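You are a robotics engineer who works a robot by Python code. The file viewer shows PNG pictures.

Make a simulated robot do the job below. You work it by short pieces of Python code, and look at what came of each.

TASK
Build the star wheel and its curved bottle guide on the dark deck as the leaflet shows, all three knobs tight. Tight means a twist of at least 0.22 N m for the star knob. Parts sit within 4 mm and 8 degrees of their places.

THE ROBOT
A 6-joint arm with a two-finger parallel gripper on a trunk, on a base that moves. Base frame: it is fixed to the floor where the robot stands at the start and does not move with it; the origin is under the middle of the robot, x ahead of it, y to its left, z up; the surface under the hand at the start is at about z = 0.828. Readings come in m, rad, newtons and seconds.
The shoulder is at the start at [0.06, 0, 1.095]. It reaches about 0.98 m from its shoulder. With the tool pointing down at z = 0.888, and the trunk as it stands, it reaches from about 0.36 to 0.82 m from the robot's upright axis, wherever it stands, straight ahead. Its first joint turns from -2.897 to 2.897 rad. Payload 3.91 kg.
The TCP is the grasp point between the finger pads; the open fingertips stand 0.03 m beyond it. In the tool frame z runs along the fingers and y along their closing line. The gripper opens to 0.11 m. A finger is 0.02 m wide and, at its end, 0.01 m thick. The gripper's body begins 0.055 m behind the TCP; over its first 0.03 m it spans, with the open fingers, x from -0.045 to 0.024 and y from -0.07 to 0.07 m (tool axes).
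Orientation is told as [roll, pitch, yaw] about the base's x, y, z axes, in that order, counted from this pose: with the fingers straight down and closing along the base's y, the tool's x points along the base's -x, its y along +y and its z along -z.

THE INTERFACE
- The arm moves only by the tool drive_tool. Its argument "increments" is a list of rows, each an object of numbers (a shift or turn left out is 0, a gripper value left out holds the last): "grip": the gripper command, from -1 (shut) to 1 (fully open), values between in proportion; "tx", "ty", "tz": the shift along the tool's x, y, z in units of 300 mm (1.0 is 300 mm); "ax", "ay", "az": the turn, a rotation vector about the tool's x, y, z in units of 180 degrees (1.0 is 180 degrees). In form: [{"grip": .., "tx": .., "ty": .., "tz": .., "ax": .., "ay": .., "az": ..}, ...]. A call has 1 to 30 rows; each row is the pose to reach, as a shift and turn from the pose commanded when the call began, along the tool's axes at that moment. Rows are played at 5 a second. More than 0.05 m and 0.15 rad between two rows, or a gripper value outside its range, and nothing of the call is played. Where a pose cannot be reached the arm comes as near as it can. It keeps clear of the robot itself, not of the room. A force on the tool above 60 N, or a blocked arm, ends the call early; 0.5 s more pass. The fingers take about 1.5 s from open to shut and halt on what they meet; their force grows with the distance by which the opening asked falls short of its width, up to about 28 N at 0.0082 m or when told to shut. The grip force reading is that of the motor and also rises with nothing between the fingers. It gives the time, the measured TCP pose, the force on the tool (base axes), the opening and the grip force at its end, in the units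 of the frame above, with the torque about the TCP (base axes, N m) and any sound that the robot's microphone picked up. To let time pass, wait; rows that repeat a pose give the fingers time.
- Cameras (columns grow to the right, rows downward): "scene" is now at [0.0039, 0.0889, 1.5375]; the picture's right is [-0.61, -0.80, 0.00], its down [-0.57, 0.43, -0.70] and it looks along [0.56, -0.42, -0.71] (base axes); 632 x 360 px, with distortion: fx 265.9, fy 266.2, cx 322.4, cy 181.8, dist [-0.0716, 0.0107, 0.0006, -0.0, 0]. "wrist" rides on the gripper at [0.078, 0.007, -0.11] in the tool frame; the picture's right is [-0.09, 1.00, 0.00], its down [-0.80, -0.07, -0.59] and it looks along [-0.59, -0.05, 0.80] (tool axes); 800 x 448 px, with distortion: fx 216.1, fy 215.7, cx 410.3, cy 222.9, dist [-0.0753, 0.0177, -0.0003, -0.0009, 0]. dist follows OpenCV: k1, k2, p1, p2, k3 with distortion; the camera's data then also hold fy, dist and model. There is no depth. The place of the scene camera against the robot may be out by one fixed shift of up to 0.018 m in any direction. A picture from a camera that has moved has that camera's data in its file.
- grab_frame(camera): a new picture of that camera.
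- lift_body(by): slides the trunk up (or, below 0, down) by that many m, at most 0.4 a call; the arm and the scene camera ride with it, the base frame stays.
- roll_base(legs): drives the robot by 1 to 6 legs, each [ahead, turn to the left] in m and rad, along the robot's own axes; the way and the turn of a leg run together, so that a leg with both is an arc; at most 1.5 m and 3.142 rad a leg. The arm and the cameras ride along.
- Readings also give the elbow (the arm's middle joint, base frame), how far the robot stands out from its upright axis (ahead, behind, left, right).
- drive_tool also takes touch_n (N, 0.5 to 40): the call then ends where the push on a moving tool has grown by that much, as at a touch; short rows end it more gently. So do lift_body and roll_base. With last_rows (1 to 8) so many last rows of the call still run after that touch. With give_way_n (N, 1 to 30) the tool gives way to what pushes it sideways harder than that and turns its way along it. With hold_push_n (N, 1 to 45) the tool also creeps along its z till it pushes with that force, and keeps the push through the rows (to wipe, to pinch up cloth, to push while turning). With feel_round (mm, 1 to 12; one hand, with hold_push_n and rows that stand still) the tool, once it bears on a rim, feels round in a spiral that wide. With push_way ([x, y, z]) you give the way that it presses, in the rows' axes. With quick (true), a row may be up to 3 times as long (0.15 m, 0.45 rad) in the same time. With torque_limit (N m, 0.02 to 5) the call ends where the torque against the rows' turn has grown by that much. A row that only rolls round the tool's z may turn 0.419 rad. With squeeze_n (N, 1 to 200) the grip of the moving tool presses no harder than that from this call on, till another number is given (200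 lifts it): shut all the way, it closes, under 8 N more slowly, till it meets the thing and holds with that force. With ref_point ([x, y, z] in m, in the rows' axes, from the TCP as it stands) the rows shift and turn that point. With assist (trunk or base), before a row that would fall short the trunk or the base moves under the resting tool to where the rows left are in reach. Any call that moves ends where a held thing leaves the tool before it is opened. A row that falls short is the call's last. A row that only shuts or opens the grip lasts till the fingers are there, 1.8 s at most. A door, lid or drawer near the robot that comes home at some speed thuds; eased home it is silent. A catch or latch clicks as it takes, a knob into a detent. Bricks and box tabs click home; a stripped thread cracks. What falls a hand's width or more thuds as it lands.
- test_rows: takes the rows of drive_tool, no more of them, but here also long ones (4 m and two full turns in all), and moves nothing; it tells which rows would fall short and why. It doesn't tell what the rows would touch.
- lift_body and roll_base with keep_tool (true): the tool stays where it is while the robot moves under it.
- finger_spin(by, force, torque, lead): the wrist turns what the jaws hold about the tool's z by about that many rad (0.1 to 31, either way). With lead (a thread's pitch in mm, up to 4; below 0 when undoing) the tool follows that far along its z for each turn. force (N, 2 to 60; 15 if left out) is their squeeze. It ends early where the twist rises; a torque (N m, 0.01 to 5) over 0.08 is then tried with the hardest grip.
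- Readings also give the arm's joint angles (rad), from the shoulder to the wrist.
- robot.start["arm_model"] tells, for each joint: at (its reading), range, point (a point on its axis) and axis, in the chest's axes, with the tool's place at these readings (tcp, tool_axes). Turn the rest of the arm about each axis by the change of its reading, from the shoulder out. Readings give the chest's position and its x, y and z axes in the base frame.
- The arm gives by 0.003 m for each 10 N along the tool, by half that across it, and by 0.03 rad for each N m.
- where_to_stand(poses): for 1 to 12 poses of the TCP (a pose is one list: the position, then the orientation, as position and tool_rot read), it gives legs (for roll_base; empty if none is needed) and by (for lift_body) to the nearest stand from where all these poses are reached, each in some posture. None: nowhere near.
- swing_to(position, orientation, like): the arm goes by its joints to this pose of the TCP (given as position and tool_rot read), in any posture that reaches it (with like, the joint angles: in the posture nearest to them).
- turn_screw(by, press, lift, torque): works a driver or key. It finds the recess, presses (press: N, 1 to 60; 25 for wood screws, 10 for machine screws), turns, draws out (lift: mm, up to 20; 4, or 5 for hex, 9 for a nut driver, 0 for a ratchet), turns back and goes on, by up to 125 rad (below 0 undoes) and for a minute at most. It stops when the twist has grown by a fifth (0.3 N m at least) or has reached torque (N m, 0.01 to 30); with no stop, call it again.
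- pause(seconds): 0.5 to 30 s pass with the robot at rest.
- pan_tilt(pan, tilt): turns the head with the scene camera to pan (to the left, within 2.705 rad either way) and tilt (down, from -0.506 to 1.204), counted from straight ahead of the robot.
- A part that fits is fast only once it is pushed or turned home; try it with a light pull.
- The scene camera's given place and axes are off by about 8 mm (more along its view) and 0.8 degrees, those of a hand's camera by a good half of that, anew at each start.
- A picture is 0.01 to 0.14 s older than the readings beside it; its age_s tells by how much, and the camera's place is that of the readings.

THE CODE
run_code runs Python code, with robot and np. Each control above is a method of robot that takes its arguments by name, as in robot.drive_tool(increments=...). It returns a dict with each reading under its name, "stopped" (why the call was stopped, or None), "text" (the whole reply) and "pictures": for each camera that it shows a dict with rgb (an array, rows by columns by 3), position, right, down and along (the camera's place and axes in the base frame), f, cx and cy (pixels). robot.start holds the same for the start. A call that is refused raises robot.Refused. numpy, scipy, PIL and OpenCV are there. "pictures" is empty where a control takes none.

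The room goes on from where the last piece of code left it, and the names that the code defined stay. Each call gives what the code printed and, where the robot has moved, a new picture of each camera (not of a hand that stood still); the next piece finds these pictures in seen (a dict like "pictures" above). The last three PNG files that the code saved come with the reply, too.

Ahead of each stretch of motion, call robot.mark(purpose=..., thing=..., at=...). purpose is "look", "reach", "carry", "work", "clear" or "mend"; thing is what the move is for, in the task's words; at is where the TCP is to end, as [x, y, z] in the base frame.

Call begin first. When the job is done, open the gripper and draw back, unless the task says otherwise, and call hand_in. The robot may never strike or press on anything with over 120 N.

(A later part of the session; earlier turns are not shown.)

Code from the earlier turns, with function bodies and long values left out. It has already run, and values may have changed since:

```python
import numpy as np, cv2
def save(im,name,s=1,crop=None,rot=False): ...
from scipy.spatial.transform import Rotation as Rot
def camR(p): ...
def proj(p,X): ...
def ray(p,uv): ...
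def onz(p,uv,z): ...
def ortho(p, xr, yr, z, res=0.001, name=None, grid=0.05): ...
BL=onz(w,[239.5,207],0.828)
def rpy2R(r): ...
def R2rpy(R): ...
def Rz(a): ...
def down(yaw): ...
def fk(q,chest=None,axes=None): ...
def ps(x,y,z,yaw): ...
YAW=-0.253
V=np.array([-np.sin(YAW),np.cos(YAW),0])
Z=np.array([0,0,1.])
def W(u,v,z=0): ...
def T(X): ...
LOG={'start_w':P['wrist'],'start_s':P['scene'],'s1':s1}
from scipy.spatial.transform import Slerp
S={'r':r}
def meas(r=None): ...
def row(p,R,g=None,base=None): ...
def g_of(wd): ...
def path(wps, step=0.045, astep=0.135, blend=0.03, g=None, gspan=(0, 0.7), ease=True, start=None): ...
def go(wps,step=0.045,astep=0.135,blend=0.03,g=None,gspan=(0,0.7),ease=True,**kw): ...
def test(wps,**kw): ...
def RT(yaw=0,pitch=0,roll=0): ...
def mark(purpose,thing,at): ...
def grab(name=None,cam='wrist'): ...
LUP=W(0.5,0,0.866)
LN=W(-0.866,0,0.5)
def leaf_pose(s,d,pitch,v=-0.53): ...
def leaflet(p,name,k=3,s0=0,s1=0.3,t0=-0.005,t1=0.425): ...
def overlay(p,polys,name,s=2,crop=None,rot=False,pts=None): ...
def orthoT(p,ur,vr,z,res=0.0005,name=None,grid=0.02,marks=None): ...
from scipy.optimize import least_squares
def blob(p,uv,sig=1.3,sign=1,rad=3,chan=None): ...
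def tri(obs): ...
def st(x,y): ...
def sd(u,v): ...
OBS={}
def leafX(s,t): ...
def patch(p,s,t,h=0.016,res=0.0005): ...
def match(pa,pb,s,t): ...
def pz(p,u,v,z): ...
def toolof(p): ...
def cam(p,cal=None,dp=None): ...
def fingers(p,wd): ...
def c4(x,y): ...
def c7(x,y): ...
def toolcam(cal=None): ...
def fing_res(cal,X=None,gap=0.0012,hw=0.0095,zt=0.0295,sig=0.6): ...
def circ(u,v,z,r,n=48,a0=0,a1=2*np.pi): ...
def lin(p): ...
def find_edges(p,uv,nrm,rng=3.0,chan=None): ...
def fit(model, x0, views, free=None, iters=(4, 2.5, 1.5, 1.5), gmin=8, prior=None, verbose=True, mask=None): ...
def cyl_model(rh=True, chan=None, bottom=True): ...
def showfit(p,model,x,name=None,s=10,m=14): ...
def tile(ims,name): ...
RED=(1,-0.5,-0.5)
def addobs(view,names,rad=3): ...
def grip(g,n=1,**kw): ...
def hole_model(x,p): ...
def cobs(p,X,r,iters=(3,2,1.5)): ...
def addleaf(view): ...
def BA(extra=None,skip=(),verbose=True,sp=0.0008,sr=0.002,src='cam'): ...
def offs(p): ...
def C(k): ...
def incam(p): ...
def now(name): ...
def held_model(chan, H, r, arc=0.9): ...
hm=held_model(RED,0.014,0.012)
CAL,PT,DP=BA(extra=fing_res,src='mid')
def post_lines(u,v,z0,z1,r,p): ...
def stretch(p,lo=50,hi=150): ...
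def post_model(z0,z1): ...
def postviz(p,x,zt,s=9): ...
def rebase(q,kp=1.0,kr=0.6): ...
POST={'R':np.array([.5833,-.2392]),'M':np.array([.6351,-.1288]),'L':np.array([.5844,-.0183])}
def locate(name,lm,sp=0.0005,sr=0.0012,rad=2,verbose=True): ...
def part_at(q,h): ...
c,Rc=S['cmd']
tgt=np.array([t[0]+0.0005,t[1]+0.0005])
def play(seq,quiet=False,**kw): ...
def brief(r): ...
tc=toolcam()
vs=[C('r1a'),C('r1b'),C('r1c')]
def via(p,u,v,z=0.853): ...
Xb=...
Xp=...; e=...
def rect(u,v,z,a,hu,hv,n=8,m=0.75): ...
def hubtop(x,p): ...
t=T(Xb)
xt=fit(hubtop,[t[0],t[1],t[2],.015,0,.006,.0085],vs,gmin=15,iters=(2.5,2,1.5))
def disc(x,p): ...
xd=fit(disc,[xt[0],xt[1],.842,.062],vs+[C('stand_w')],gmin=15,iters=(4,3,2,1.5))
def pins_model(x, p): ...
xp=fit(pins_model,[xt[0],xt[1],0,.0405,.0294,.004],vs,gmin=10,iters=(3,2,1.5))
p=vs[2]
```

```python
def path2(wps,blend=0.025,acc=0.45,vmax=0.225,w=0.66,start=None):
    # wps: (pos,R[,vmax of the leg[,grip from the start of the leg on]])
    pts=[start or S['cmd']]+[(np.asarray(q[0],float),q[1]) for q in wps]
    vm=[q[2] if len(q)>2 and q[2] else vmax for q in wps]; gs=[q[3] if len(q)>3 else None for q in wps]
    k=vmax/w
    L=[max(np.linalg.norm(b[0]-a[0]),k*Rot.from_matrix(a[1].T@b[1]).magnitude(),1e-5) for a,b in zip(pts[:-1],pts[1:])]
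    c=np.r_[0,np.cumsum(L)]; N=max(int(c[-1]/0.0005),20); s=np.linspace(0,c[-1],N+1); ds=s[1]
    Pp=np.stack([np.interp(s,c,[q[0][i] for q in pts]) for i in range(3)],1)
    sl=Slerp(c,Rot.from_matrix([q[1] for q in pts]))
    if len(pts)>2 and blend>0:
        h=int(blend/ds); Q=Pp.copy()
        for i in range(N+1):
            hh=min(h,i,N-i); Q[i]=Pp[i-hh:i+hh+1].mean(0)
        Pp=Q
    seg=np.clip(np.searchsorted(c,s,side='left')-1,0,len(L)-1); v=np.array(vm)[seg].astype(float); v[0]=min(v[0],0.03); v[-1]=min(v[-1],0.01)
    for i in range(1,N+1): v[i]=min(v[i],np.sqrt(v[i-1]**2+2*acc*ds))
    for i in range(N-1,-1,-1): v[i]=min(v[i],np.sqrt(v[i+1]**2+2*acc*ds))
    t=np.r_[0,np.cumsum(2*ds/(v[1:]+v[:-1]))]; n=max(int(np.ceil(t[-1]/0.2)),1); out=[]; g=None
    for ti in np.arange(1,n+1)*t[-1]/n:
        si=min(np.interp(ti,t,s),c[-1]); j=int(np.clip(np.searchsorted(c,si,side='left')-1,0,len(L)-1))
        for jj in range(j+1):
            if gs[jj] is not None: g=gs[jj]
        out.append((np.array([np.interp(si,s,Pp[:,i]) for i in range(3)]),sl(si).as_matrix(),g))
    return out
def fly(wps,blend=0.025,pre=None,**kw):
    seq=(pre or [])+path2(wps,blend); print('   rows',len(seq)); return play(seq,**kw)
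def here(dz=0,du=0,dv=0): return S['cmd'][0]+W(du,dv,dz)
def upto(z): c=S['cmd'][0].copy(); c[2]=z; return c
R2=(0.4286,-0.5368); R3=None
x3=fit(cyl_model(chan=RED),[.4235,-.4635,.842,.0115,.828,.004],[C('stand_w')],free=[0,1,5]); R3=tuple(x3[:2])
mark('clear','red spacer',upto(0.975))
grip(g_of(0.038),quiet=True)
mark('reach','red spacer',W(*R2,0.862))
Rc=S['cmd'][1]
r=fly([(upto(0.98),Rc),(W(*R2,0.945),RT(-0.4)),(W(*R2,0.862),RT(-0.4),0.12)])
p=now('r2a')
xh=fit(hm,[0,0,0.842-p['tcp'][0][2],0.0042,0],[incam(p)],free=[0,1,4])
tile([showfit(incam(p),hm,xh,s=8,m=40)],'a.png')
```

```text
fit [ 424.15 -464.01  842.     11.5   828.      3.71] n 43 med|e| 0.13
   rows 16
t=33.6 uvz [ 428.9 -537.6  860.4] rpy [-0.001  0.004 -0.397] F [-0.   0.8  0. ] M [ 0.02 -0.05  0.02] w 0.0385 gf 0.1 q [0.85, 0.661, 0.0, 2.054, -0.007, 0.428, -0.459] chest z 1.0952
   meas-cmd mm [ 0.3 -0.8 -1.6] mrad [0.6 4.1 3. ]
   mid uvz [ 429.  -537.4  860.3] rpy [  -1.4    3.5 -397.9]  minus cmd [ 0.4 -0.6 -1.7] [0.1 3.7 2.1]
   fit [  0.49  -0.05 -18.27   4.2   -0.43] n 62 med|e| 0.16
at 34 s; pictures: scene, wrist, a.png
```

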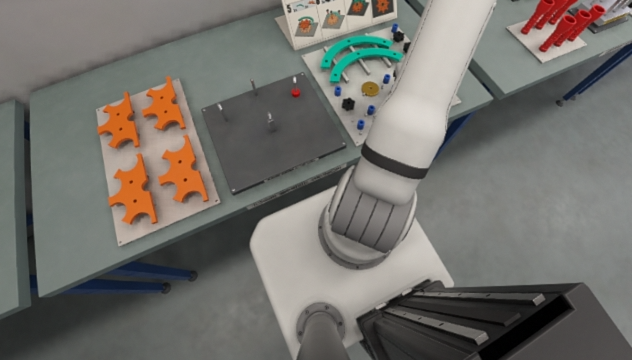

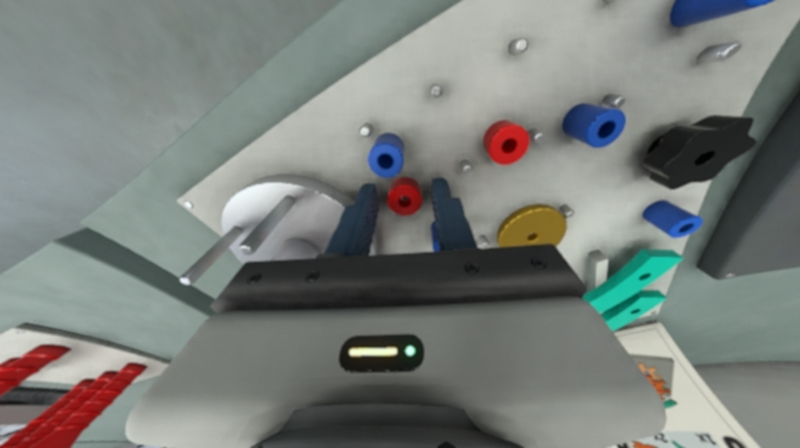

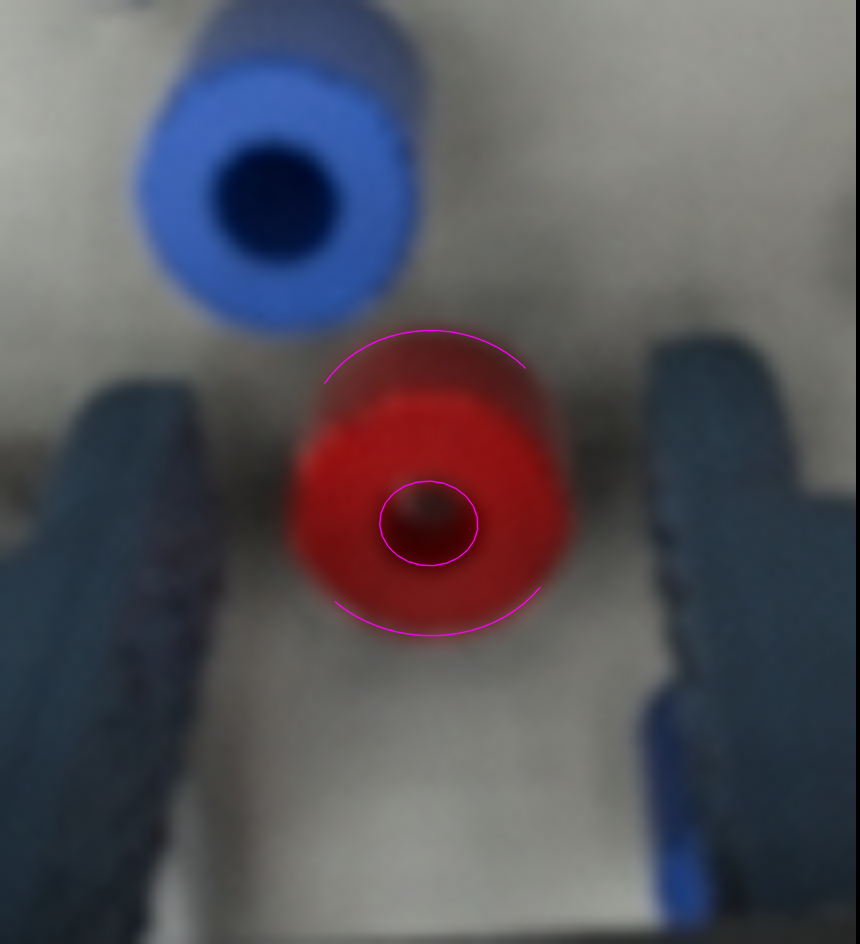

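```python
r=grip(-1)
p=now('r2b'); q=incam(p); zt=0.842-p['tcp'][0][2]
xh=fit(hm,[0,0,zt,0.0042,0],[q],free=[0,1,3,4]); H=(xh[0],xh[1],zt-0.014)
def tcp_for(X,R,h): return X-R@RT(0).T@W(*h)
Rc=S['cmd'][1]; R1=RT(0.15); goal=tcp_for(W(*POST['L'],0.923),R1,H)
mark('carry','red spacer',tcp_for(W(*POST['L'],0.8413),R1,H))
r=fly([(upto(0.915),Rc),(W(0.50,-0.38,0.99),RT(-0.25)),(goal+0.035*Z,R1),(goal,R1,0.06)])
p=now('r2c')
xh=fit(hm,xh,[incam(p)],free=[0,1,3,4])
save(p['rgb'],'a.png',2)
```

```text
t=34.4 uvz [ 427.4 -536.4  861.8] rpy [-0.001  0.004 -0.397] F [-0.5 -0.6  0.4] M [ 0.03  0.01 -0.01] w 0.0215 gf 28.2 q [0.85, 0.66, 0.0, 2.054, -0.007, 0.429, -0.459] chest z 1.0951
   >> mean force: [0.07, -0.32, -0.02]
   meas-cmd mm [-1.2  0.4 -0.2] mrad [0.6 4.1 3. ]
   mid uvz [ 427.7 -536.5  861.3] rpy [  -1.2    3.3 -397.5]  minus cmd [-0.9  0.3 -0.7] [0.2 3.5 2.5]
   fit [  0.63  -0.4  -19.29   4.16  -0.44] n 60 med|e| 0.17
   rows 19
t=38.8 uvz [584.  -17.4 956.5] rpy [0.    0.    0.148] F [-0.2 -0.1 -0.7] M [-0.02 -0.01  0.01] w 0.0215 gf 28.3 q [-0.365, 0.499, 0.0, 1.972, 0.002, 0.67, 0.202] chest z 1.0951
   meas-cmd mm [0.3 0.6 0.2] mrad [ 0.  0. -2.]
   mid uvz [582.6 -17.7 955.7] rpy [  0.9  -0.4 148.2]  minus cmd [-1.1  0.3 -0.6] [ 0.9 -0.2 -1.8]
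   fit [  0.45  -0.21 -19.29   3.42  -0.45] n 53 med|e| 0.18
at 39 s; pictures: scene, wrist, a.png
```

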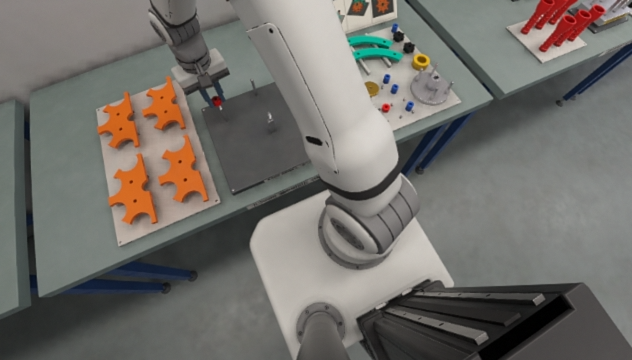

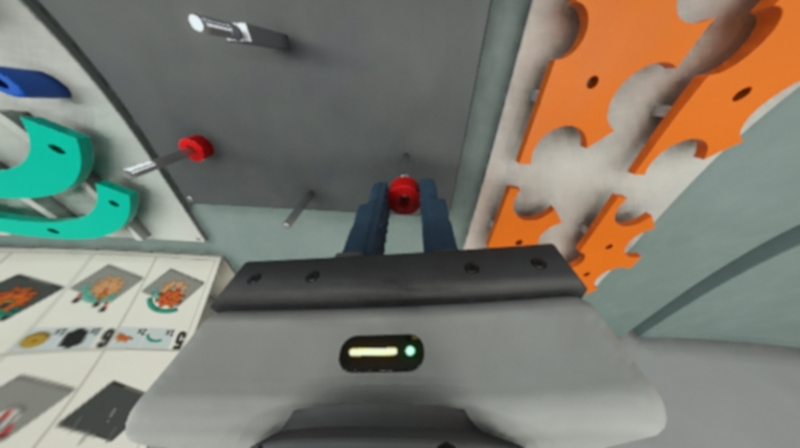

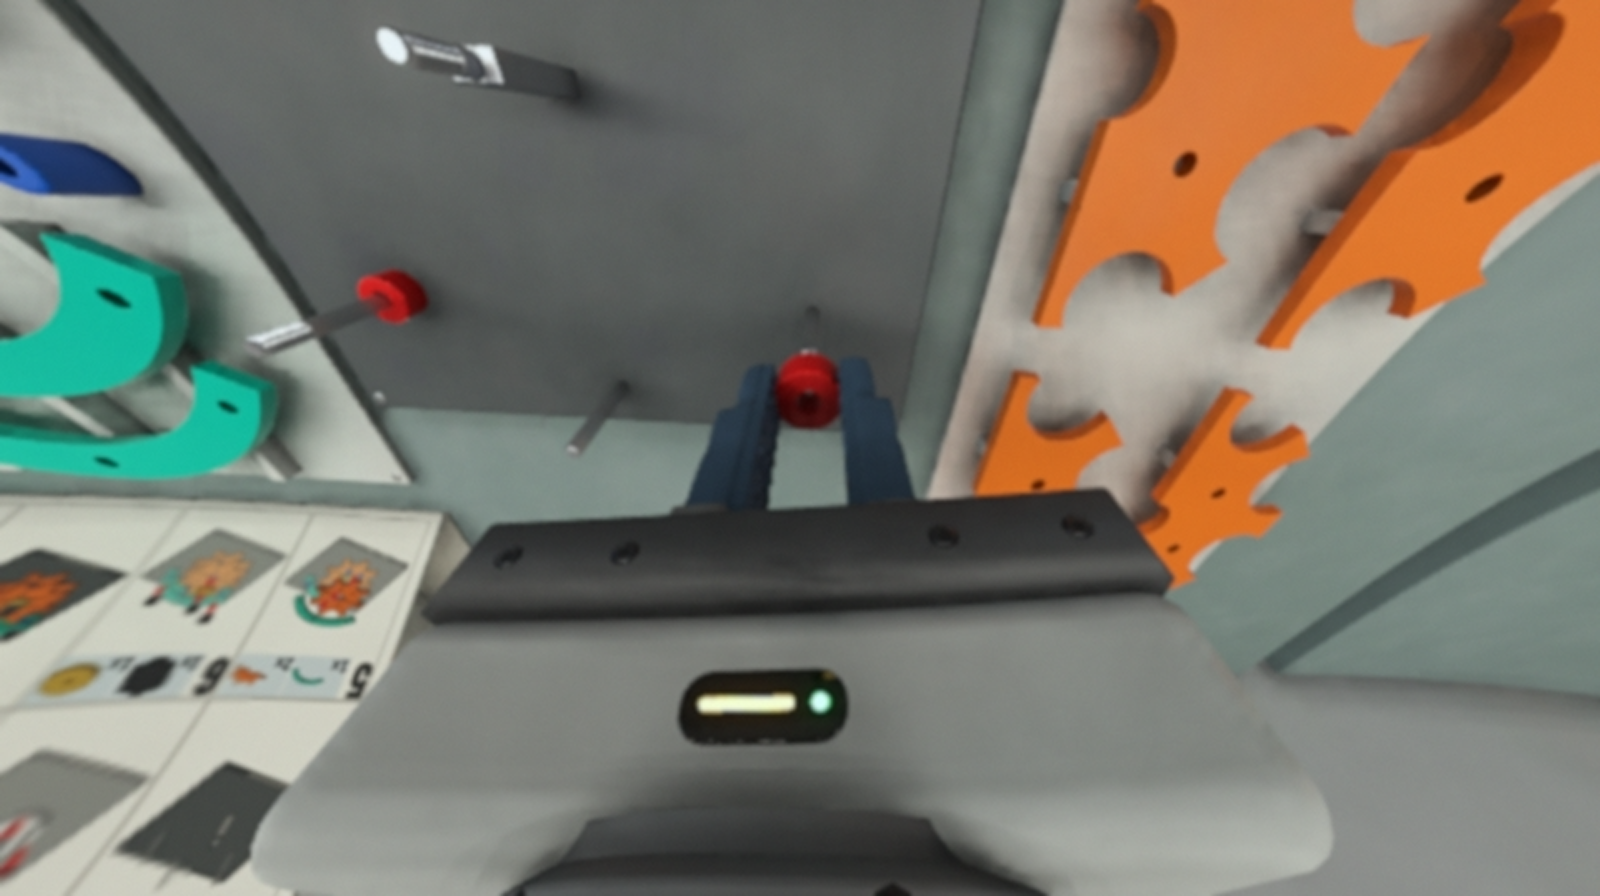

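```python
for v_ in('r1d','r1e','r2c','r1f'):
    p=C(v_); o,x=cobs(p,PT['spin'],0.004,iters=(3,2)); print(v_,np.round(x*1000,1)); OBS['spin'][v_]=o
for v_,ks in dict(r1e=['g1L','g2L','g1M','wash','b1','b3'],r2c=['g1L','g2L'],r1f=['g1L','g2L','g1M','wash','b1','b3'],r2a=['b5','b2','g1L','g2L','wash','b1']).items():
    for k in ks:
        o,x=cobs(C(v_),PT[k],0.0043); OBS[k][v_]=o
for v_ in('r1e','r1f'): addobs(v_,dict(scrFL=(1,1.3)),rad=2)
addobs('r2c',dict(scrFR=(1,1.3)),rad=2)
addleaf('r2c'); addleaf('r1e')
del OBS['postM']; del OBS['k1']; del OBS['r1']
import time; t0=time.time()
from scipy.sparse import lil_matrix
CAL,PT,DP=BA(extra=fing_res,src='mid',sp=0.0005,sr=0.0012); print(time.time()-t0)
print({k:np.round(T(X)*1000,1).tolist() for k,X in PT.items() if not k.startswith('lf')})
vs=[C(k) for k in('start_w','stand_w','r1d','r1e','r1f','r2c')]
XL=fit(post_model(0.848,0.912),[*POST['L'],.004],vs[:5],gmin=3,iters=(2,1.5,1.5))
XR=fit(post_model(0.86,0.912),[*POST['R'],.004],vs[:3]+vs[5:],gmin=3,iters=(2,1.5,1.5))
XM=fit(post_model(0.848,0.9),[*POST['M'],.004],vs,gmin=3,iters=(2,1.5,1.5))
q=C('r2c'); H=(0.0005,-0.0003,H[2]); print('spacer bottom',np.round(part_at(q,H)*1000,1))
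tile([postviz(q,XL,0.917,14),postviz(q,XM,0.906,10),postviz(q,XR,0.917,7)],'a.png')
```

```text
r1d [ 491.6 -128.3  925.3    3.1]
r1e [ 491.7 -128.4  925.3    3.1]
r2c [ 492.6 -126.8  925.3    3.1]
r1f [ 491.3 -128.   925.3    3.2]
scrFL [-0.45  0.45]; 
scrFL [ 0.19 -0.49]; 
scrFR [2.35 0.34]; 
mid cost 82.7 cal [-3.6   4.88  1.88  3.1   1.26 -2.41] +- [0.3  0.22 0.46 0.77 1.18 0.89]
   leafA 38 rms 0.04 -cam [-0.   0.9  0.4  0.2 -0.5  1.4] -read [ 0.3  1.   0.1  0.6 -0.   1.3]
   leafB 55 rms 0.05 -cam [-0.6 -0.8  0.1 -0.7  1.  -0.3] -read [-0.  -1.   0.6 -0.4  0.1 -0.7]
   r1a 46 rms 0.07 -cam [ 0.2 -0.4 -0.2  0.2  1.   0.2] -read [-0.1  0.6  0.6 -0.3  0.   1.2]
   r1b 16 rms 0.09 -cam [ 0.2  0.8  0.4  1.2 -0.1 -0.5] -read [ 0.1 -0.4 -1.1 -0.6  2.1 -0.5]
   r1c 10 rms 0.07 -cam [-1.7 -0.3  0.2  0.3 -0.8  0.3] -read [ 0.5 -1.1 -0.8 -0.5 -0.3  0.4]
   r1d 13 rms 0.12 -cam [ 0.4  1.1  0.5 -1.7  0.9  0.7] -read [ 0.3  0.8 -1.  -1.  -0.4 -0.6]
   r1e 11 rms 0.13 -cam [ 0.1 -0.2  0.6 -0.  -0.4  1.7] -read [-0.4  0.8 -0.3 -0.1 -0.  -1.1]
   r1f 8 rms 0.08 -cam [ 0.4 -0.3  0.7 -0.  -0.8 -0.1] -read [-0.3 -1.  -0.7  0.3  0.8 -1.1]
   r2a 6 rms 0.53 -cam [ 0.   0.3 -0.   1.2 -0.   0.7] -read [ 0.4  0.7 -0.3 -0.  -0.4 -1. ]
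   r2c 26 rms 0.05 -cam [ 0.5 -0.2  1.  -0.1  0.5  0.1] -read [-2.4 -0.1 -0.6  1.6 -0.4  0.5]
   stand_w 17 rms 0.20 -cam [ 0.3 -0.4 -0.  -0.3 -1.5 -1.2] -read [ 1.1 -0.5 -0.1 -1.  -1.1 -0.7]
   start_w 28 rms 0.16 -cam [0.6 0.5 0.5 1.  0.9 0.5] -read [ 0.1 -0.1  0.   0.8  1.9 -0.2]
21.692824840545654
{'scrFL': [652.6, 32.0, 839.9], 'scrFR': [650.5, -290.7, 839.9], 'spin': [491.7, -127.9, 924.2], 'b1': [538.2, -358.0, 854.9], 'wash': [510.9, -461.4, 835.3], 'g1L': [592.6, -378.5, 851.4], 'g1M': [643.2, -488.9, 851.3], 'g2L': [657.4, -378.9, 851.3], 'g2R': [656.8, -599.6, 851.1], 'b2': [433.9, -414.7, 855.5], 'b3': [518.0, -524.2, 852.7], 'peg1': [429.9, -352.9, 837.0], 'b4': [472.8, -525.3, 852.4], 'b5': [396.5, -530.9, 852.3], 'pegr': [428.6, -537.1, 834.6], 'peg4': [429.7, -491.2, 837.8]}
   fit [584.75 -17.89   3.99] n 115 med|e| 0.30
   fit [ 583.57 -239.49    3.78] n 92 med|e| 0.27
   fit [ 635.29 -129.04    3.94] n 115 med|e| 0.25
spacer bottom [582.3 -18.3 922.6]
at 39 s; pictures: a.png
```

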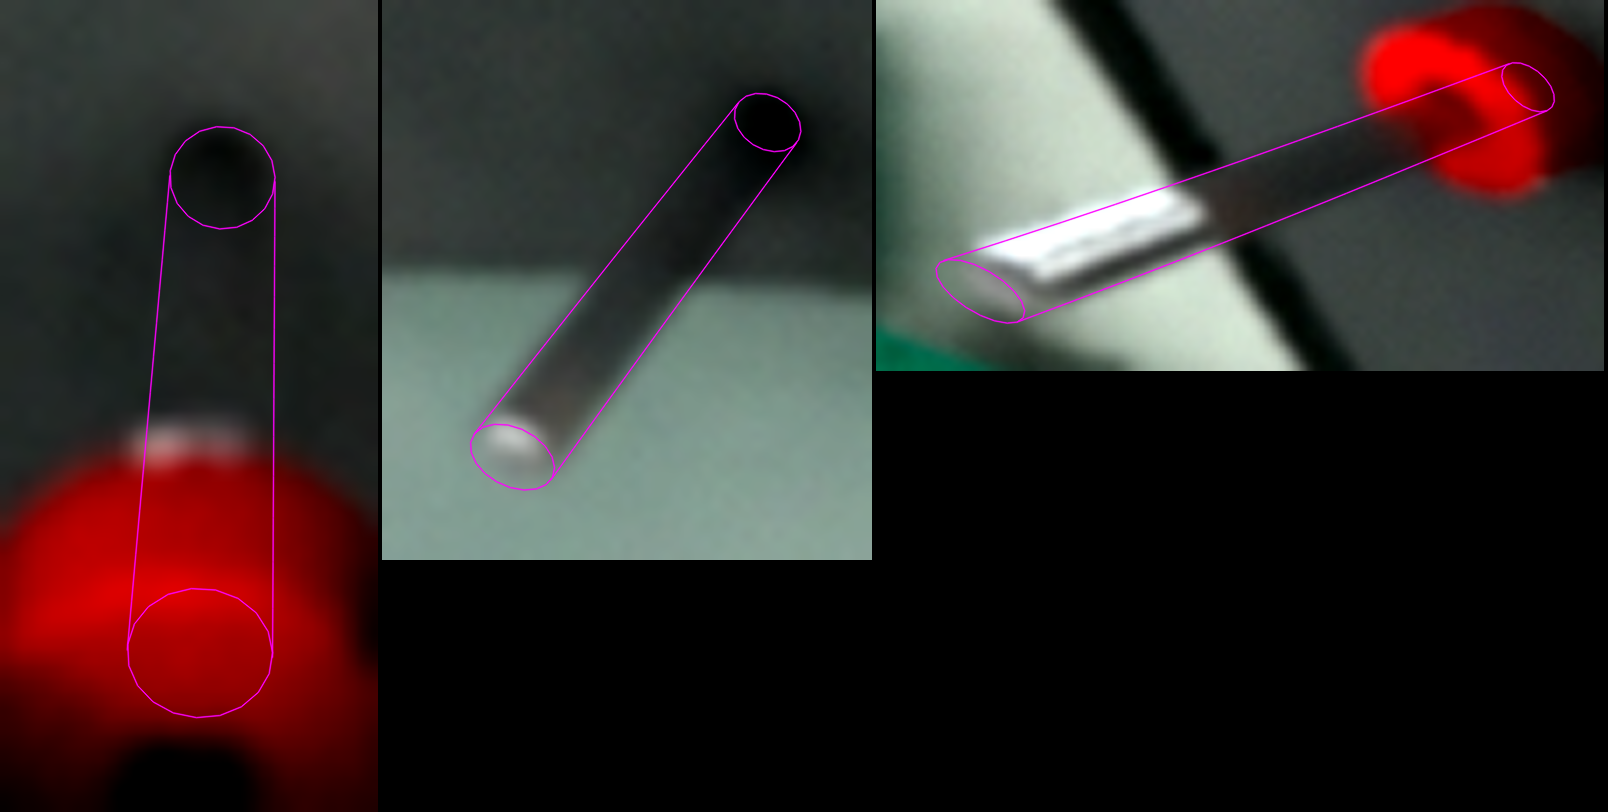

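```python
POST={'R':np.array([.5835,-.2393]),'M':np.array([.6354,-.1289]),'L':np.array([.5847,-.0183])}; SP=np.array([.4916,-.1281])
def thread_on(d,depth,touch=5,lead=0.0015):
    c,Rc=S['cmd']; c1=c+W(d[0],d[1],-lead)
    seq=[(c1,Rc,None)]+[(c1-Z*z,Rc,None) for z in np.linspace(0,depth-lead,int(np.ceil((depth-lead)/0.005))+1)[1:]]
    return play(seq,touch_n=touch)
d=POST['L']-part_at(q,H)[:2]; print(d)
r=thread_on(d,0.022)
p=now('r2d')
save(p['rgb'],'a.png',8,(350,140,460,240))
```

```text
[ 2.43723978e-03 -3.94164113e-05]
t=40.2 uvz [585.4 -18.1 948.5] rpy [-0.002  0.002  0.148] F [-0.8 -0.8 -0.5] M [-0.   -0.02  0.01] w 0.0215 gf 28.0 q [-0.363, 0.518, 0.0, 1.965, 0.002, 0.658, 0.202] chest z 1.0951
   >> stopped in row 4: the force on the tool changed by as much as was asked; the commanded pose now lies on the row's line, as far along as the tool got
   meas-cmd mm [-0.8 -0.   0.1] mrad [-2.3  1.7 -2. ]
   mid uvz [585.5 -18.  948. ] rpy [ -0.8   1.2 147.9]  minus cmd [-0.7  0.  -0.4] [-1.   1.  -2.1]
at 40 s; pictures: scene, wrist, a.png
```

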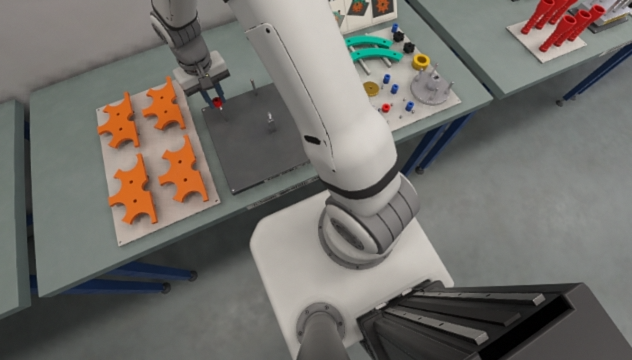

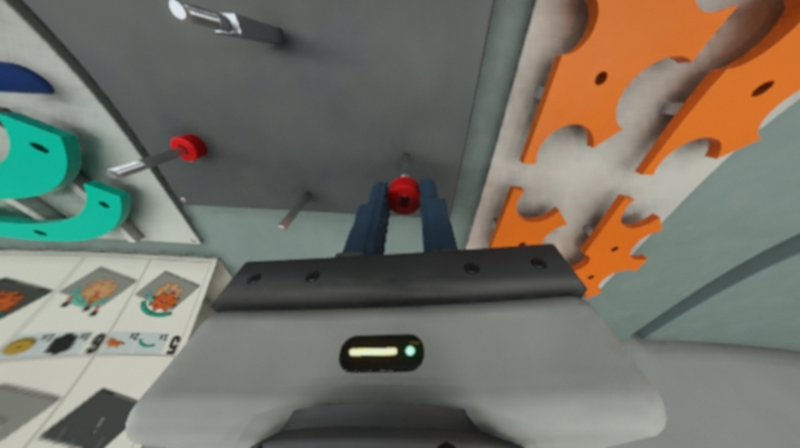

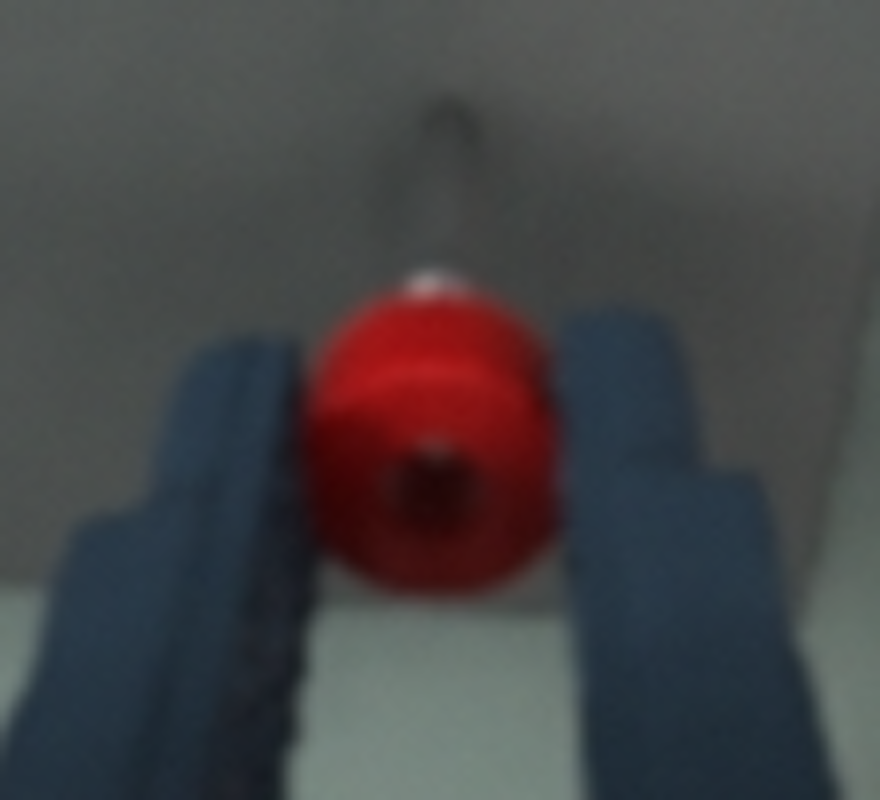

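```python
LFST={}
for k in [k for k in OBS if k.startswith('lf')]:
    ref=list(OBS[k])[0]; d=ray(LOG[ref],OBS[k][ref]); X=LOG[ref]['position']+d*((BL-LOG[ref]['position'])@LN)/(d@LN)
    LFST[k]=(ref,(X-BL)@LUP/(LUP@LUP),-(X-BL)@V)
CIRC={'spin':0.0031,'g1L':0.0043,'g2L':0.0043,'g1M':0.0043,'wash':0.0044,'b1':0.0043}
def visible(uv):
    x,y=uv
    if not(12<x<788 and 10<y<438): return False
    if y>243 and 120<x<670 and y>243+max(0,(245-x))*1.2 and y>243+max(0,x-565)*1.2: return False
    return True
def locate(name,circs=None,blobs=('scrFL','scrFR'),extra=None,sp=0.0008,sr=0.0012,verbose=True):
    p=LOG[name]; DP.pop(name,None); d0=0.5*offs(p); lf=[]
    for k,(ref,s_,t_) in LFST.items():
        if k in PT:
            m=match(LOG[ref],p,s_,t_)
            if m is not None: lf.append((k,m,0.2))
    for it in range(2):
        q=C(name); ob=list(lf)
        for k,rr in (CIRC if circs is None else circs).items():
            if visible(proj(q,PT[k][None])[0]):
                try:
                    o,x=cobs(q,PT[k],rr)
                    if abs(x[3]-rr)<0.0008: ob.append((k,o,0.2))
                except Exception as ex: pass
        for k in blobs:
            uv=proj(q,PT[k][None])[0]
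            if visible(uv): ob.append((k,blob(q,uv,sign=1,sig=1.3,rad=2),0.5))
        X=np.array([PT[k] for k,_,_ in ob]); uv=np.array([o for _,o,_ in ob]); sg=np.array([s for _,_,s in ob])[:,None]
        so=least_squares(lambda d:np.r_[(d-d0)[:3]/sp,(d-d0)[3:]/sr,((proj(cam(p,None,d),X)-uv)/sg).ravel()],d0,loss='soft_l1',x_scale=0.001)
        DP[name]=so.x
    q=C(name); e=np.linalg.norm(proj(q,X)-uv,axis=1)
    if verbose: print('   located',np.round(T(q['tcp'][0])*1000,1),'rpy',np.round(R2rpy(Rz(-YAW)@q['tcp'][1])*1000,1),'leaf n',len(lf),'%.2f'%(e[:len(lf)].mean() if lf else 0),{k:round(float(ee),1) for (k,_,_),ee in zip(ob[len(lf):],e[len(lf):])})
    return q
q=locate('r2d')
xh=fit(hm,xh,[incam(q)],free=[0,1,3,4])
print('spacer bottom',np.round(part_at(q,H)*1000,1),POST['L'])
q2=locate('r1f'); print(np.round(part_at(q2,(0.0002,-0.0003,-0.034))*1000,1),POST['R'])
q2=locate('r1g'); print(np.round(part_at(q2,(0.0002,-0.0003,-0.034))*1000,1),POST['R'])
tile([postviz(q,[*POST['L'],0.004],0.917,14),postviz(q,[*POST['M'],0.004],0.906,10),postviz(q,[*POST['R'],0.004],0.917,7)],'a.png')
```

```text
located [585.3 -17.8 948.1] rpy [  0.8   1.1 147.4] leaf n 21 0.06 {'g1L': 0.0, 'g2L': 0.0, 'scrFL': 3.6, 'scrFR': 0.2}
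   fit [  0.5   -0.23 -19.29   3.51  -0.41] n 52 med|e| 0.17
spacer bottom [585.8 -18.  914.8] [ 0.5847 -0.0183]
   located [ 582.2 -239.4  934.7] rpy [ 5.3 -4.5  0.6] leaf n 3 0.03 {'g1L': 0.1, 'g2L': 0.0, 'g1M': 0.0, 'wash': 0.1, 'b1': 0.1, 'scrFL': 0.3, 'scrFR': 3.2}
[ 582.6 -239.5  900.7] [ 0.5835 -0.2393]
   located [ 582.7 -238.7  874.4] rpy [ 5.3 -3.3  0.1] leaf n 3 0.06 {'g1L': 0.1, 'g1M': 0.1, 'wash': 0.2, 'b1': 0.9, 'scrFL': 0.2}
[ 583.  -238.8  840.4] [ 0.5835 -0.2393]
at 40 s; pictures: a.png
```

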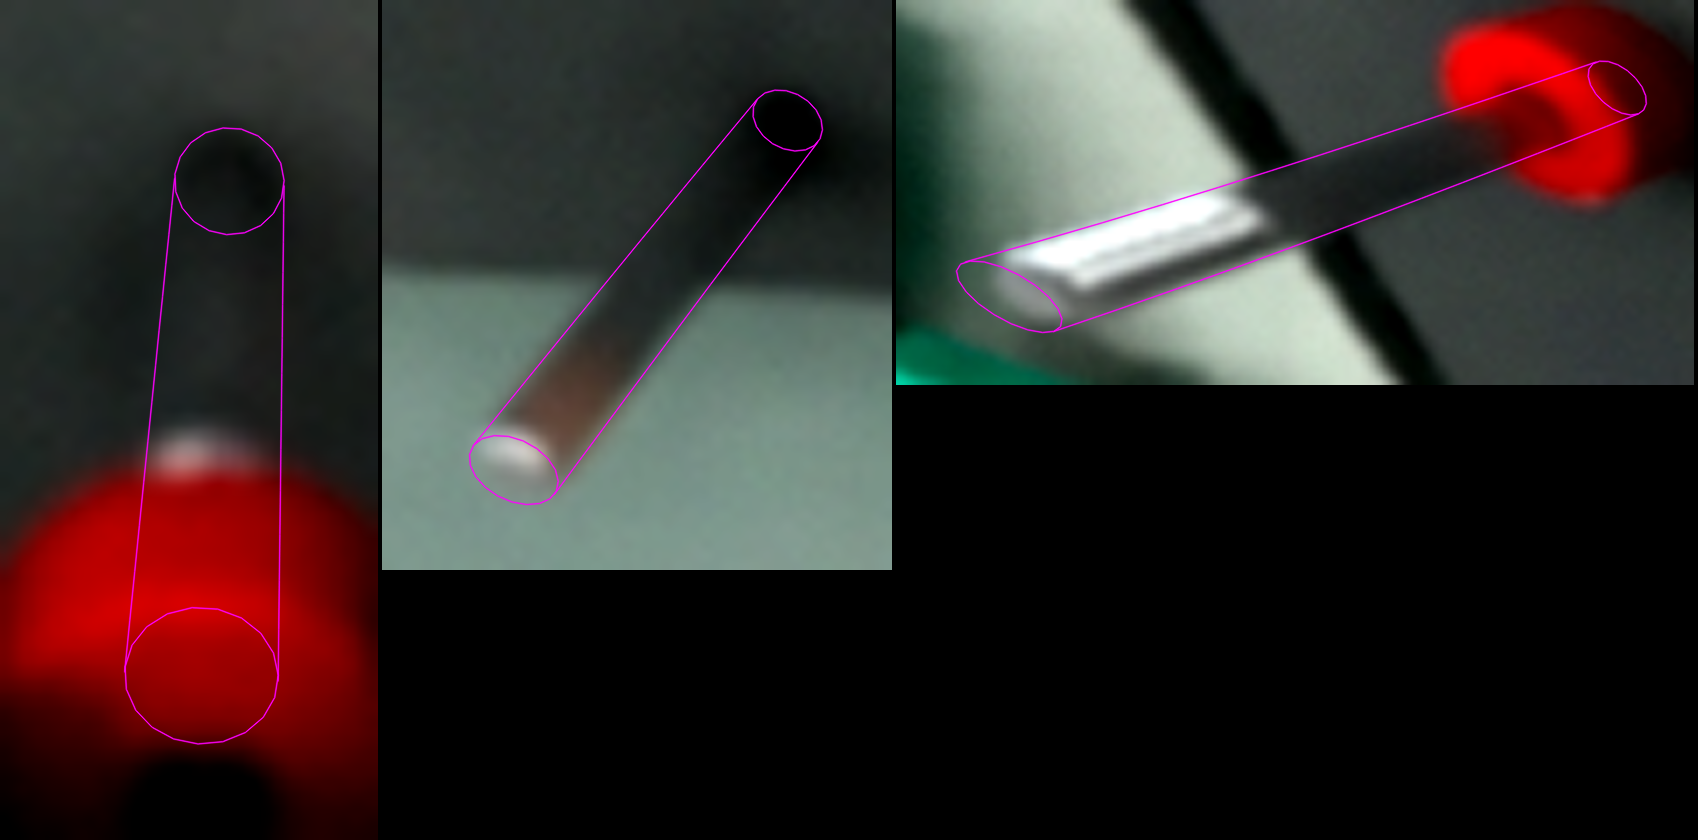

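```python
r=thread_on((-0.0016,-0.0003),0.016,touch=10,lead=0.0002)
p=now('r2e'); q=locate('r2e')
print('spacer bottom',np.round(part_at(q,H)*1000,1),POST['L'])
save(p['rgb'],'a.png',8,(350,140,460,240))
```

```text
t=41.6 uvz [583.5 -17.  933.3] rpy [ 0.    -0.002  0.148] F [2.5 0.7 1.3] M [-0.   -0.07 -0.02] w 0.0215 gf 28.3 q [-0.363, 0.543, 0.0, 1.981, 0.002, 0.616, 0.202] chest z 1.0952
   meas-cmd mm [-1.   1.4  0.9] mrad [ 0.3 -2.  -2. ]
   mid uvz [583.6 -17.5 933.2] rpy [  1.6  -2.6 147.8]  minus cmd [-0.9  0.9  0.8] [ 2.  -2.3 -2.2]
   located [583.1 -17.9 932.9] rpy [  1.6  -2.5 147.8] leaf n 18 0.08 {'g2L': 0.1, 'scrFL': 2.9, 'scrFR': 0.2}
spacer bottom [583.8 -18.1 899.6] [ 0.5847 -0.0183]
at 42 s; pictures: scene, wrist, a.png
```

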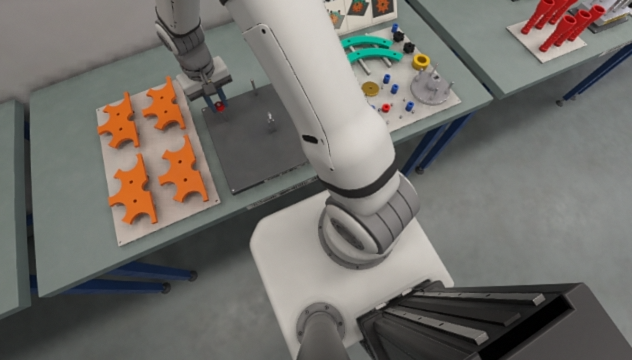

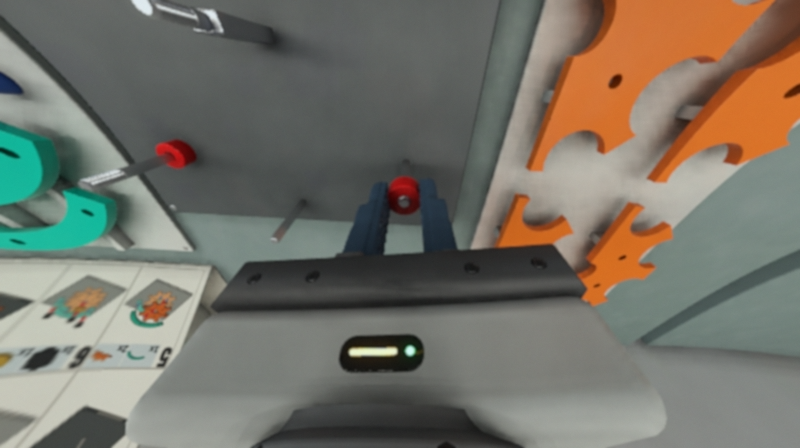

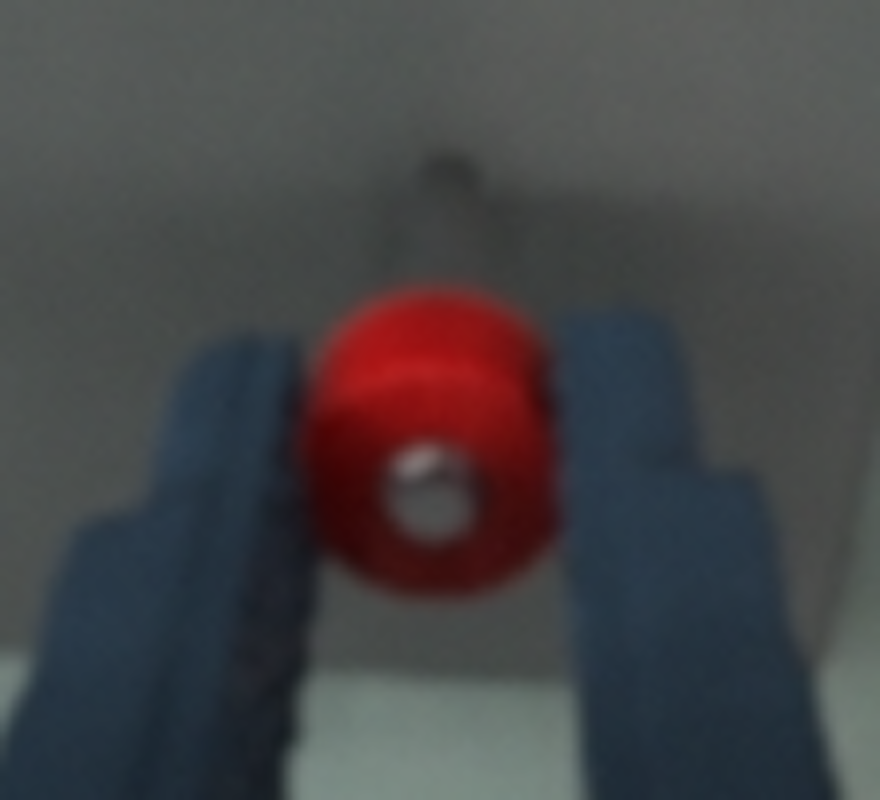

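```python
def seat(zseat,d=(0,0),touch=5,over=0.003,gap=0.005,v=0.09):
    c,Rc=S['cmd']; c1=c+W(d[0],d[1],0); c1[2]=zseat+gap
    if c[2]-c1[2]>0.002:
        r=fly([(c1,Rc,v)],quiet=True)
        if r['stopped'] or np.linalg.norm(r['ft_force'])>8: brief(r); return r
    c2=c1.copy(); c2[2]=zseat-over
    return go([(c2,Rc)],step=0.003,ease=False,touch_n=touch)
r=seat(0.8745,(0.0007,0.0002))
ok=r['stopped'] and abs(r['position'][2]-0.8745)<0.003
if ok:
    p=now('r2f')
    mark('clear','red spacer',upto(0.975))
    grip(g_of(0.036),quiet=True)
    Y3=-1.35
    mark('reach','red spacer',W(*R3,0.862))
    Rc=S['cmd'][1]
    r=fly([(upto(0.99),Rc),(W(0.47,-0.36,0.985),RT(-1.05)),(W(*R3,0.94),RT(Y3)),(W(*R3,0.885),RT(Y3),0.12)])
    p=now('r3a')
    x3=fit(cyl_model(chan=RED),[*R3,.842,.0115,.828,.004],[p],free=[0,1,5])
    save(p['rgb'],'a.png',5,(300,90,520,250))
```

```text
rows 4
t=43.6 uvz [584.9 -18.5 873.8] rpy [0.    0.    0.148] F [-0.  -0.2  4.4] M [-0.06  0.06  0.  ] w 0.0215 gf 28.3 q [-0.363, 0.665, 0.0, 1.981, 0.002, 0.496, 0.201] chest z 1.0952
   meas-cmd mm [-0.3 -0.3  2.3] mrad [ 0.  0. -2.]
at 44 s; pictures: scene, wrist
```

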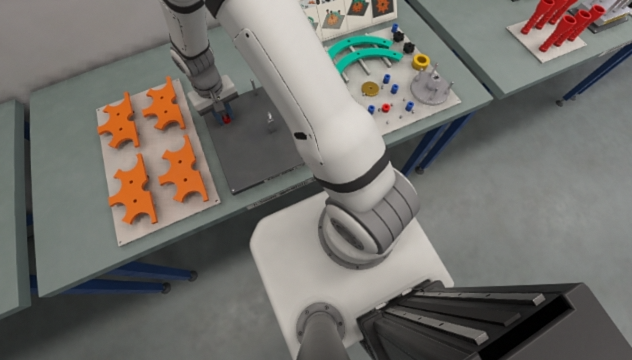

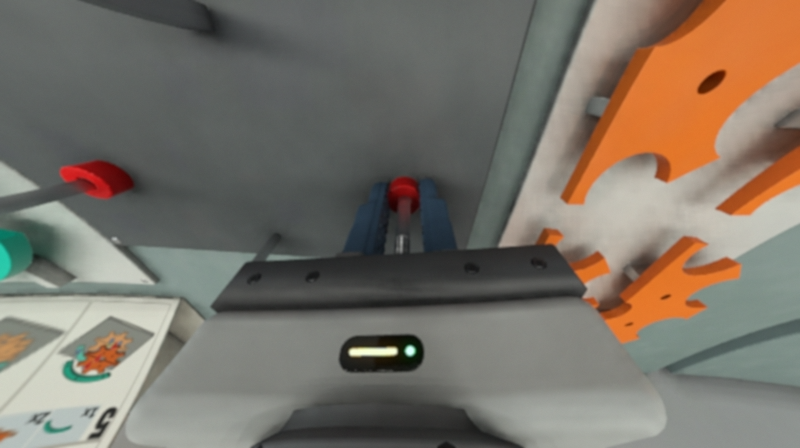

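```python
p=now('r2f')
x3=fit(cyl_model(chan=RED),[*R3,.842,.0115,.828,.004],[C('r2a'),C('r2b'),C('stand_w')],free=[0,1,3,5]); R3=tuple(x3[:2])
mark('clear','red spacer',upto(0.975))
grip(g_of(0.036),quiet=True)
Y3=-1.35
mark('reach','red spacer',W(*R3,0.8625))
Rc=S['cmd'][1]
r=fly([(upto(0.99),Rc),(W(0.47,-0.36,0.985),RT(-1.05)),(W(*R3,0.94),RT(Y3)),(W(*R3,0.8625),RT(Y3),0.10)])
p=now('r3a')
xh=fit(hm,[0,0,0.842-p['tcp'][0][2],0.0042,0],[incam(p)],free=[0,1,4])
save(p['rgb'],'a.png',5,(300,90,520,250))
```

```text
mid uvz [585.  -18.3 872.9] rpy [  0.7   0.  148. ]  minus cmd [-0.2 -0.2  1.4] [ 0.7  0.1 -2. ]
   fit [ 424.41 -463.8   842.     11.62  828.      4.3 ] n 124 med|e| 0.15
   rows 21
t=49.4 uvz [ 424.  -464.1  863.1] rpy [-1.00e-03  6.00e-03 -1.35e+00] F [ 0.2  0.4 -0.8] M [ 0.01 -0.02  0.04] w 0.0365 gf 0.0 q [0.745, 0.588, 0.0, 2.229, 0.012, 0.33, 0.581] chest z 1.0952
   meas-cmd mm [-0.5 -0.3  0.6] mrad [5.6 2.3 0. ]
   mid uvz [ 425.1 -464.3  862.3] rpy [ 2.0000e-01  4.7000e+00 -1.3492e+03]  minus cmd [ 0.7 -0.5 -0.2] [4.6 0.8 0.8]
   fit [ -0.1   -0.54 -20.25   4.2   -0.39] n 64 med|e| 0.13
at 49 s; pictures: scene, wrist, a.png
```

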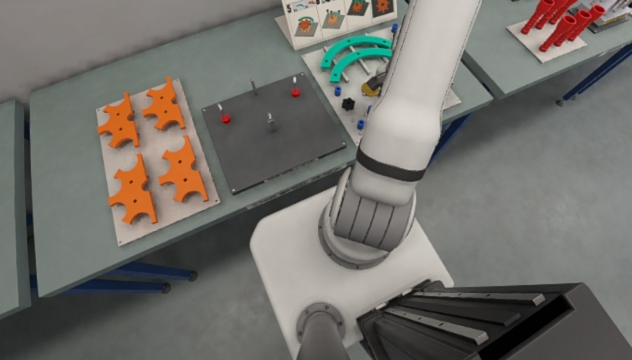

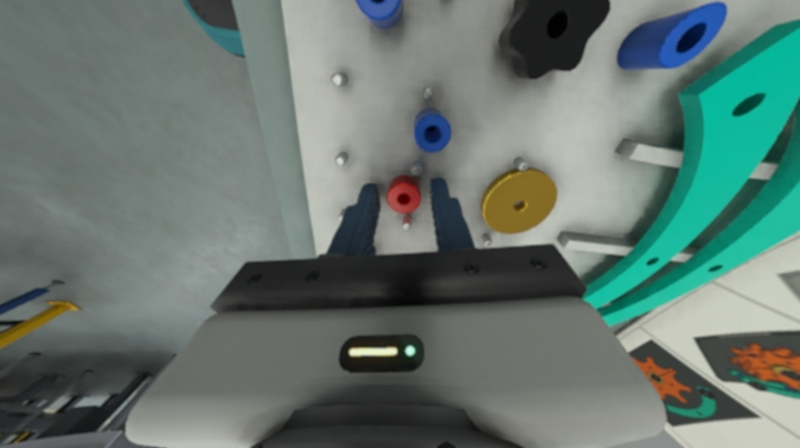

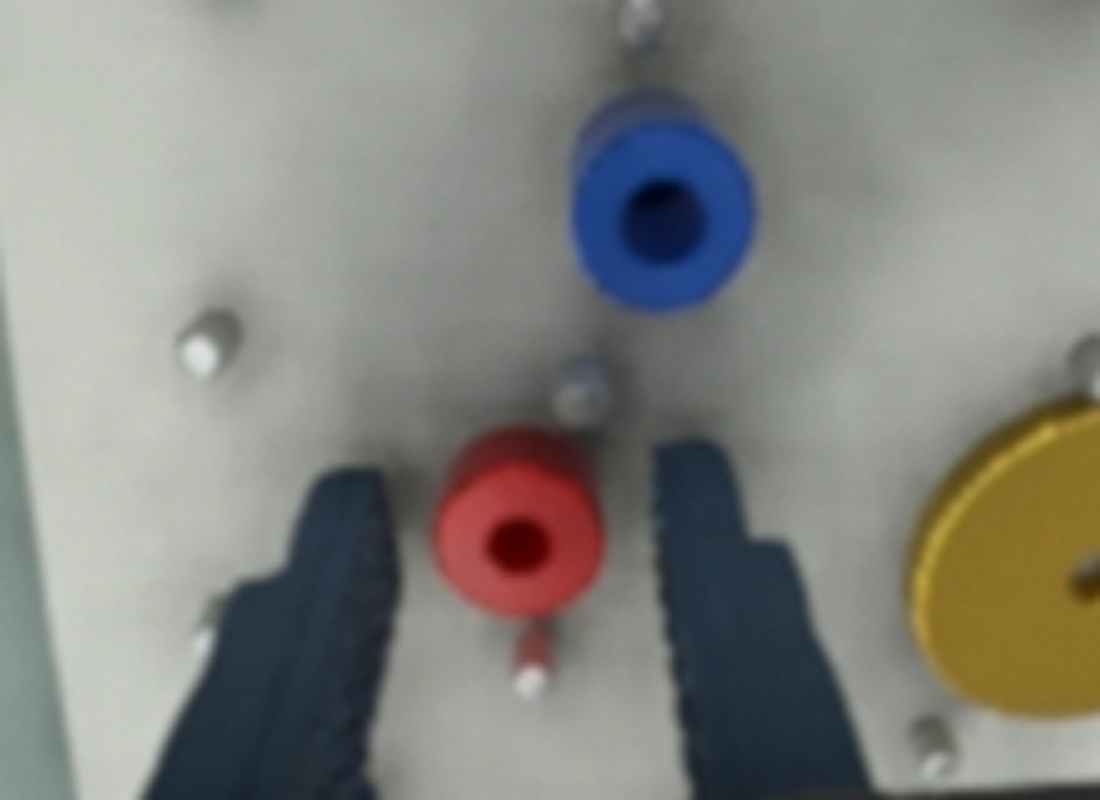

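```python
r=grip(-1)
p=now('r3b'); q=incam(p); zt=0.842-0.8624
xh=fit(hm,[0,0,zt,0.0042,0],[q],free=[0,1,3,4]); H=(xh[0],xh[1],zt-0.014)
Rc=S['cmd'][1]; R1=RT(0.0); goal=tcp_for(W(*POST['M'],0.917),R1,H)+W(0.0005,0,0)
mark('carry','red spacer',tcp_for(W(*POST['M'],0.8405),R1,H))
r=fly([(upto(0.92),Rc),(W(0.50,-0.34,0.99),RT(-0.8)),(goal+0.045*Z,R1),(goal,R1,0.07)])
p=now('r3c'); q=locate('r3c')
xh=fit(hm,xh,[incam(p)],free=[0,1,3,4]); H=((H[0]+xh[0])/2,(H[1]+xh[1])/2,H[2])
print('spacer bottom',np.round(part_at(q,H)*1000,1),POST['M'])
tile([postviz(q,[*POST['M'],0.004],0.906,14),postviz(q,[*POST['L'],0.004],0.917,7),postviz(q,[*POST['R'],0.004],0.917,7)],'a.png')
```

```text
t=50.2 uvz [ 423.9 -464.   863. ] rpy [ 1.00e-03  6.00e-03 -1.35e+00] F [ 0.7 -0.4  0.3] M [-0.01 -0.01  0.04] w 0.0216 gf 27.6 q [0.745, 0.588, 0.0, 2.229, 0.012, 0.328, 0.581] chest z 1.0951
   >> mean force: [-0.01, 0.22, 0.0]
   meas-cmd mm [-0.5 -0.2  0.5] mrad [ 6.1  0.3 -0. ]
   mid uvz [ 425.1 -464.2  862.2] rpy [ 1.3000e+00  4.5000e+00 -1.3492e+03]  minus cmd [ 0.6 -0.4 -0.3] [ 4.7 -0.3  0.8]
   fit [  0.05  -0.38 -20.4    4.4   -0.29] n 61 med|e| 0.07
   rows 17
t=54.0 uvz [ 635.5 -128.   952.4] rpy [0.003 0.003 0.002] F [ 0.7 -0.1 -0.3] M [-0.02  0.   -0.01] w 0.0216 gf 28.3 q [-0.122, 0.553, 0.0, 1.885, 0.005, 0.705, 0.105] chest z 1.0952
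   meas-cmd mm [-0.4  0.5  1. ] mrad [3. 3. 2.]
   mid uvz [ 634.9 -128.2  951.5] rpy [2.2 2.3 2. ]  minus cmd [-1.   0.3  0.1] [2.2 2.3 2. ]
   located [ 634.3 -128.1  951.9] rpy [4.3 2.9 2.6] leaf n 16 0.16 {'g1L': 0.4, 'g2L': 0.2, 'g1M': 0.1, 'b1': 2.0, 'scrFL': 1.1, 'scrFR': 0.3}
   fit [ -0.55  -0.24 -20.4    4.15  -0.51] n 59 med|e| 0.12
spacer bottom [ 634.  -128.2  917.5] [ 0.6354 -0.1289]
at 54 s; pictures: scene, wrist, a.png
```

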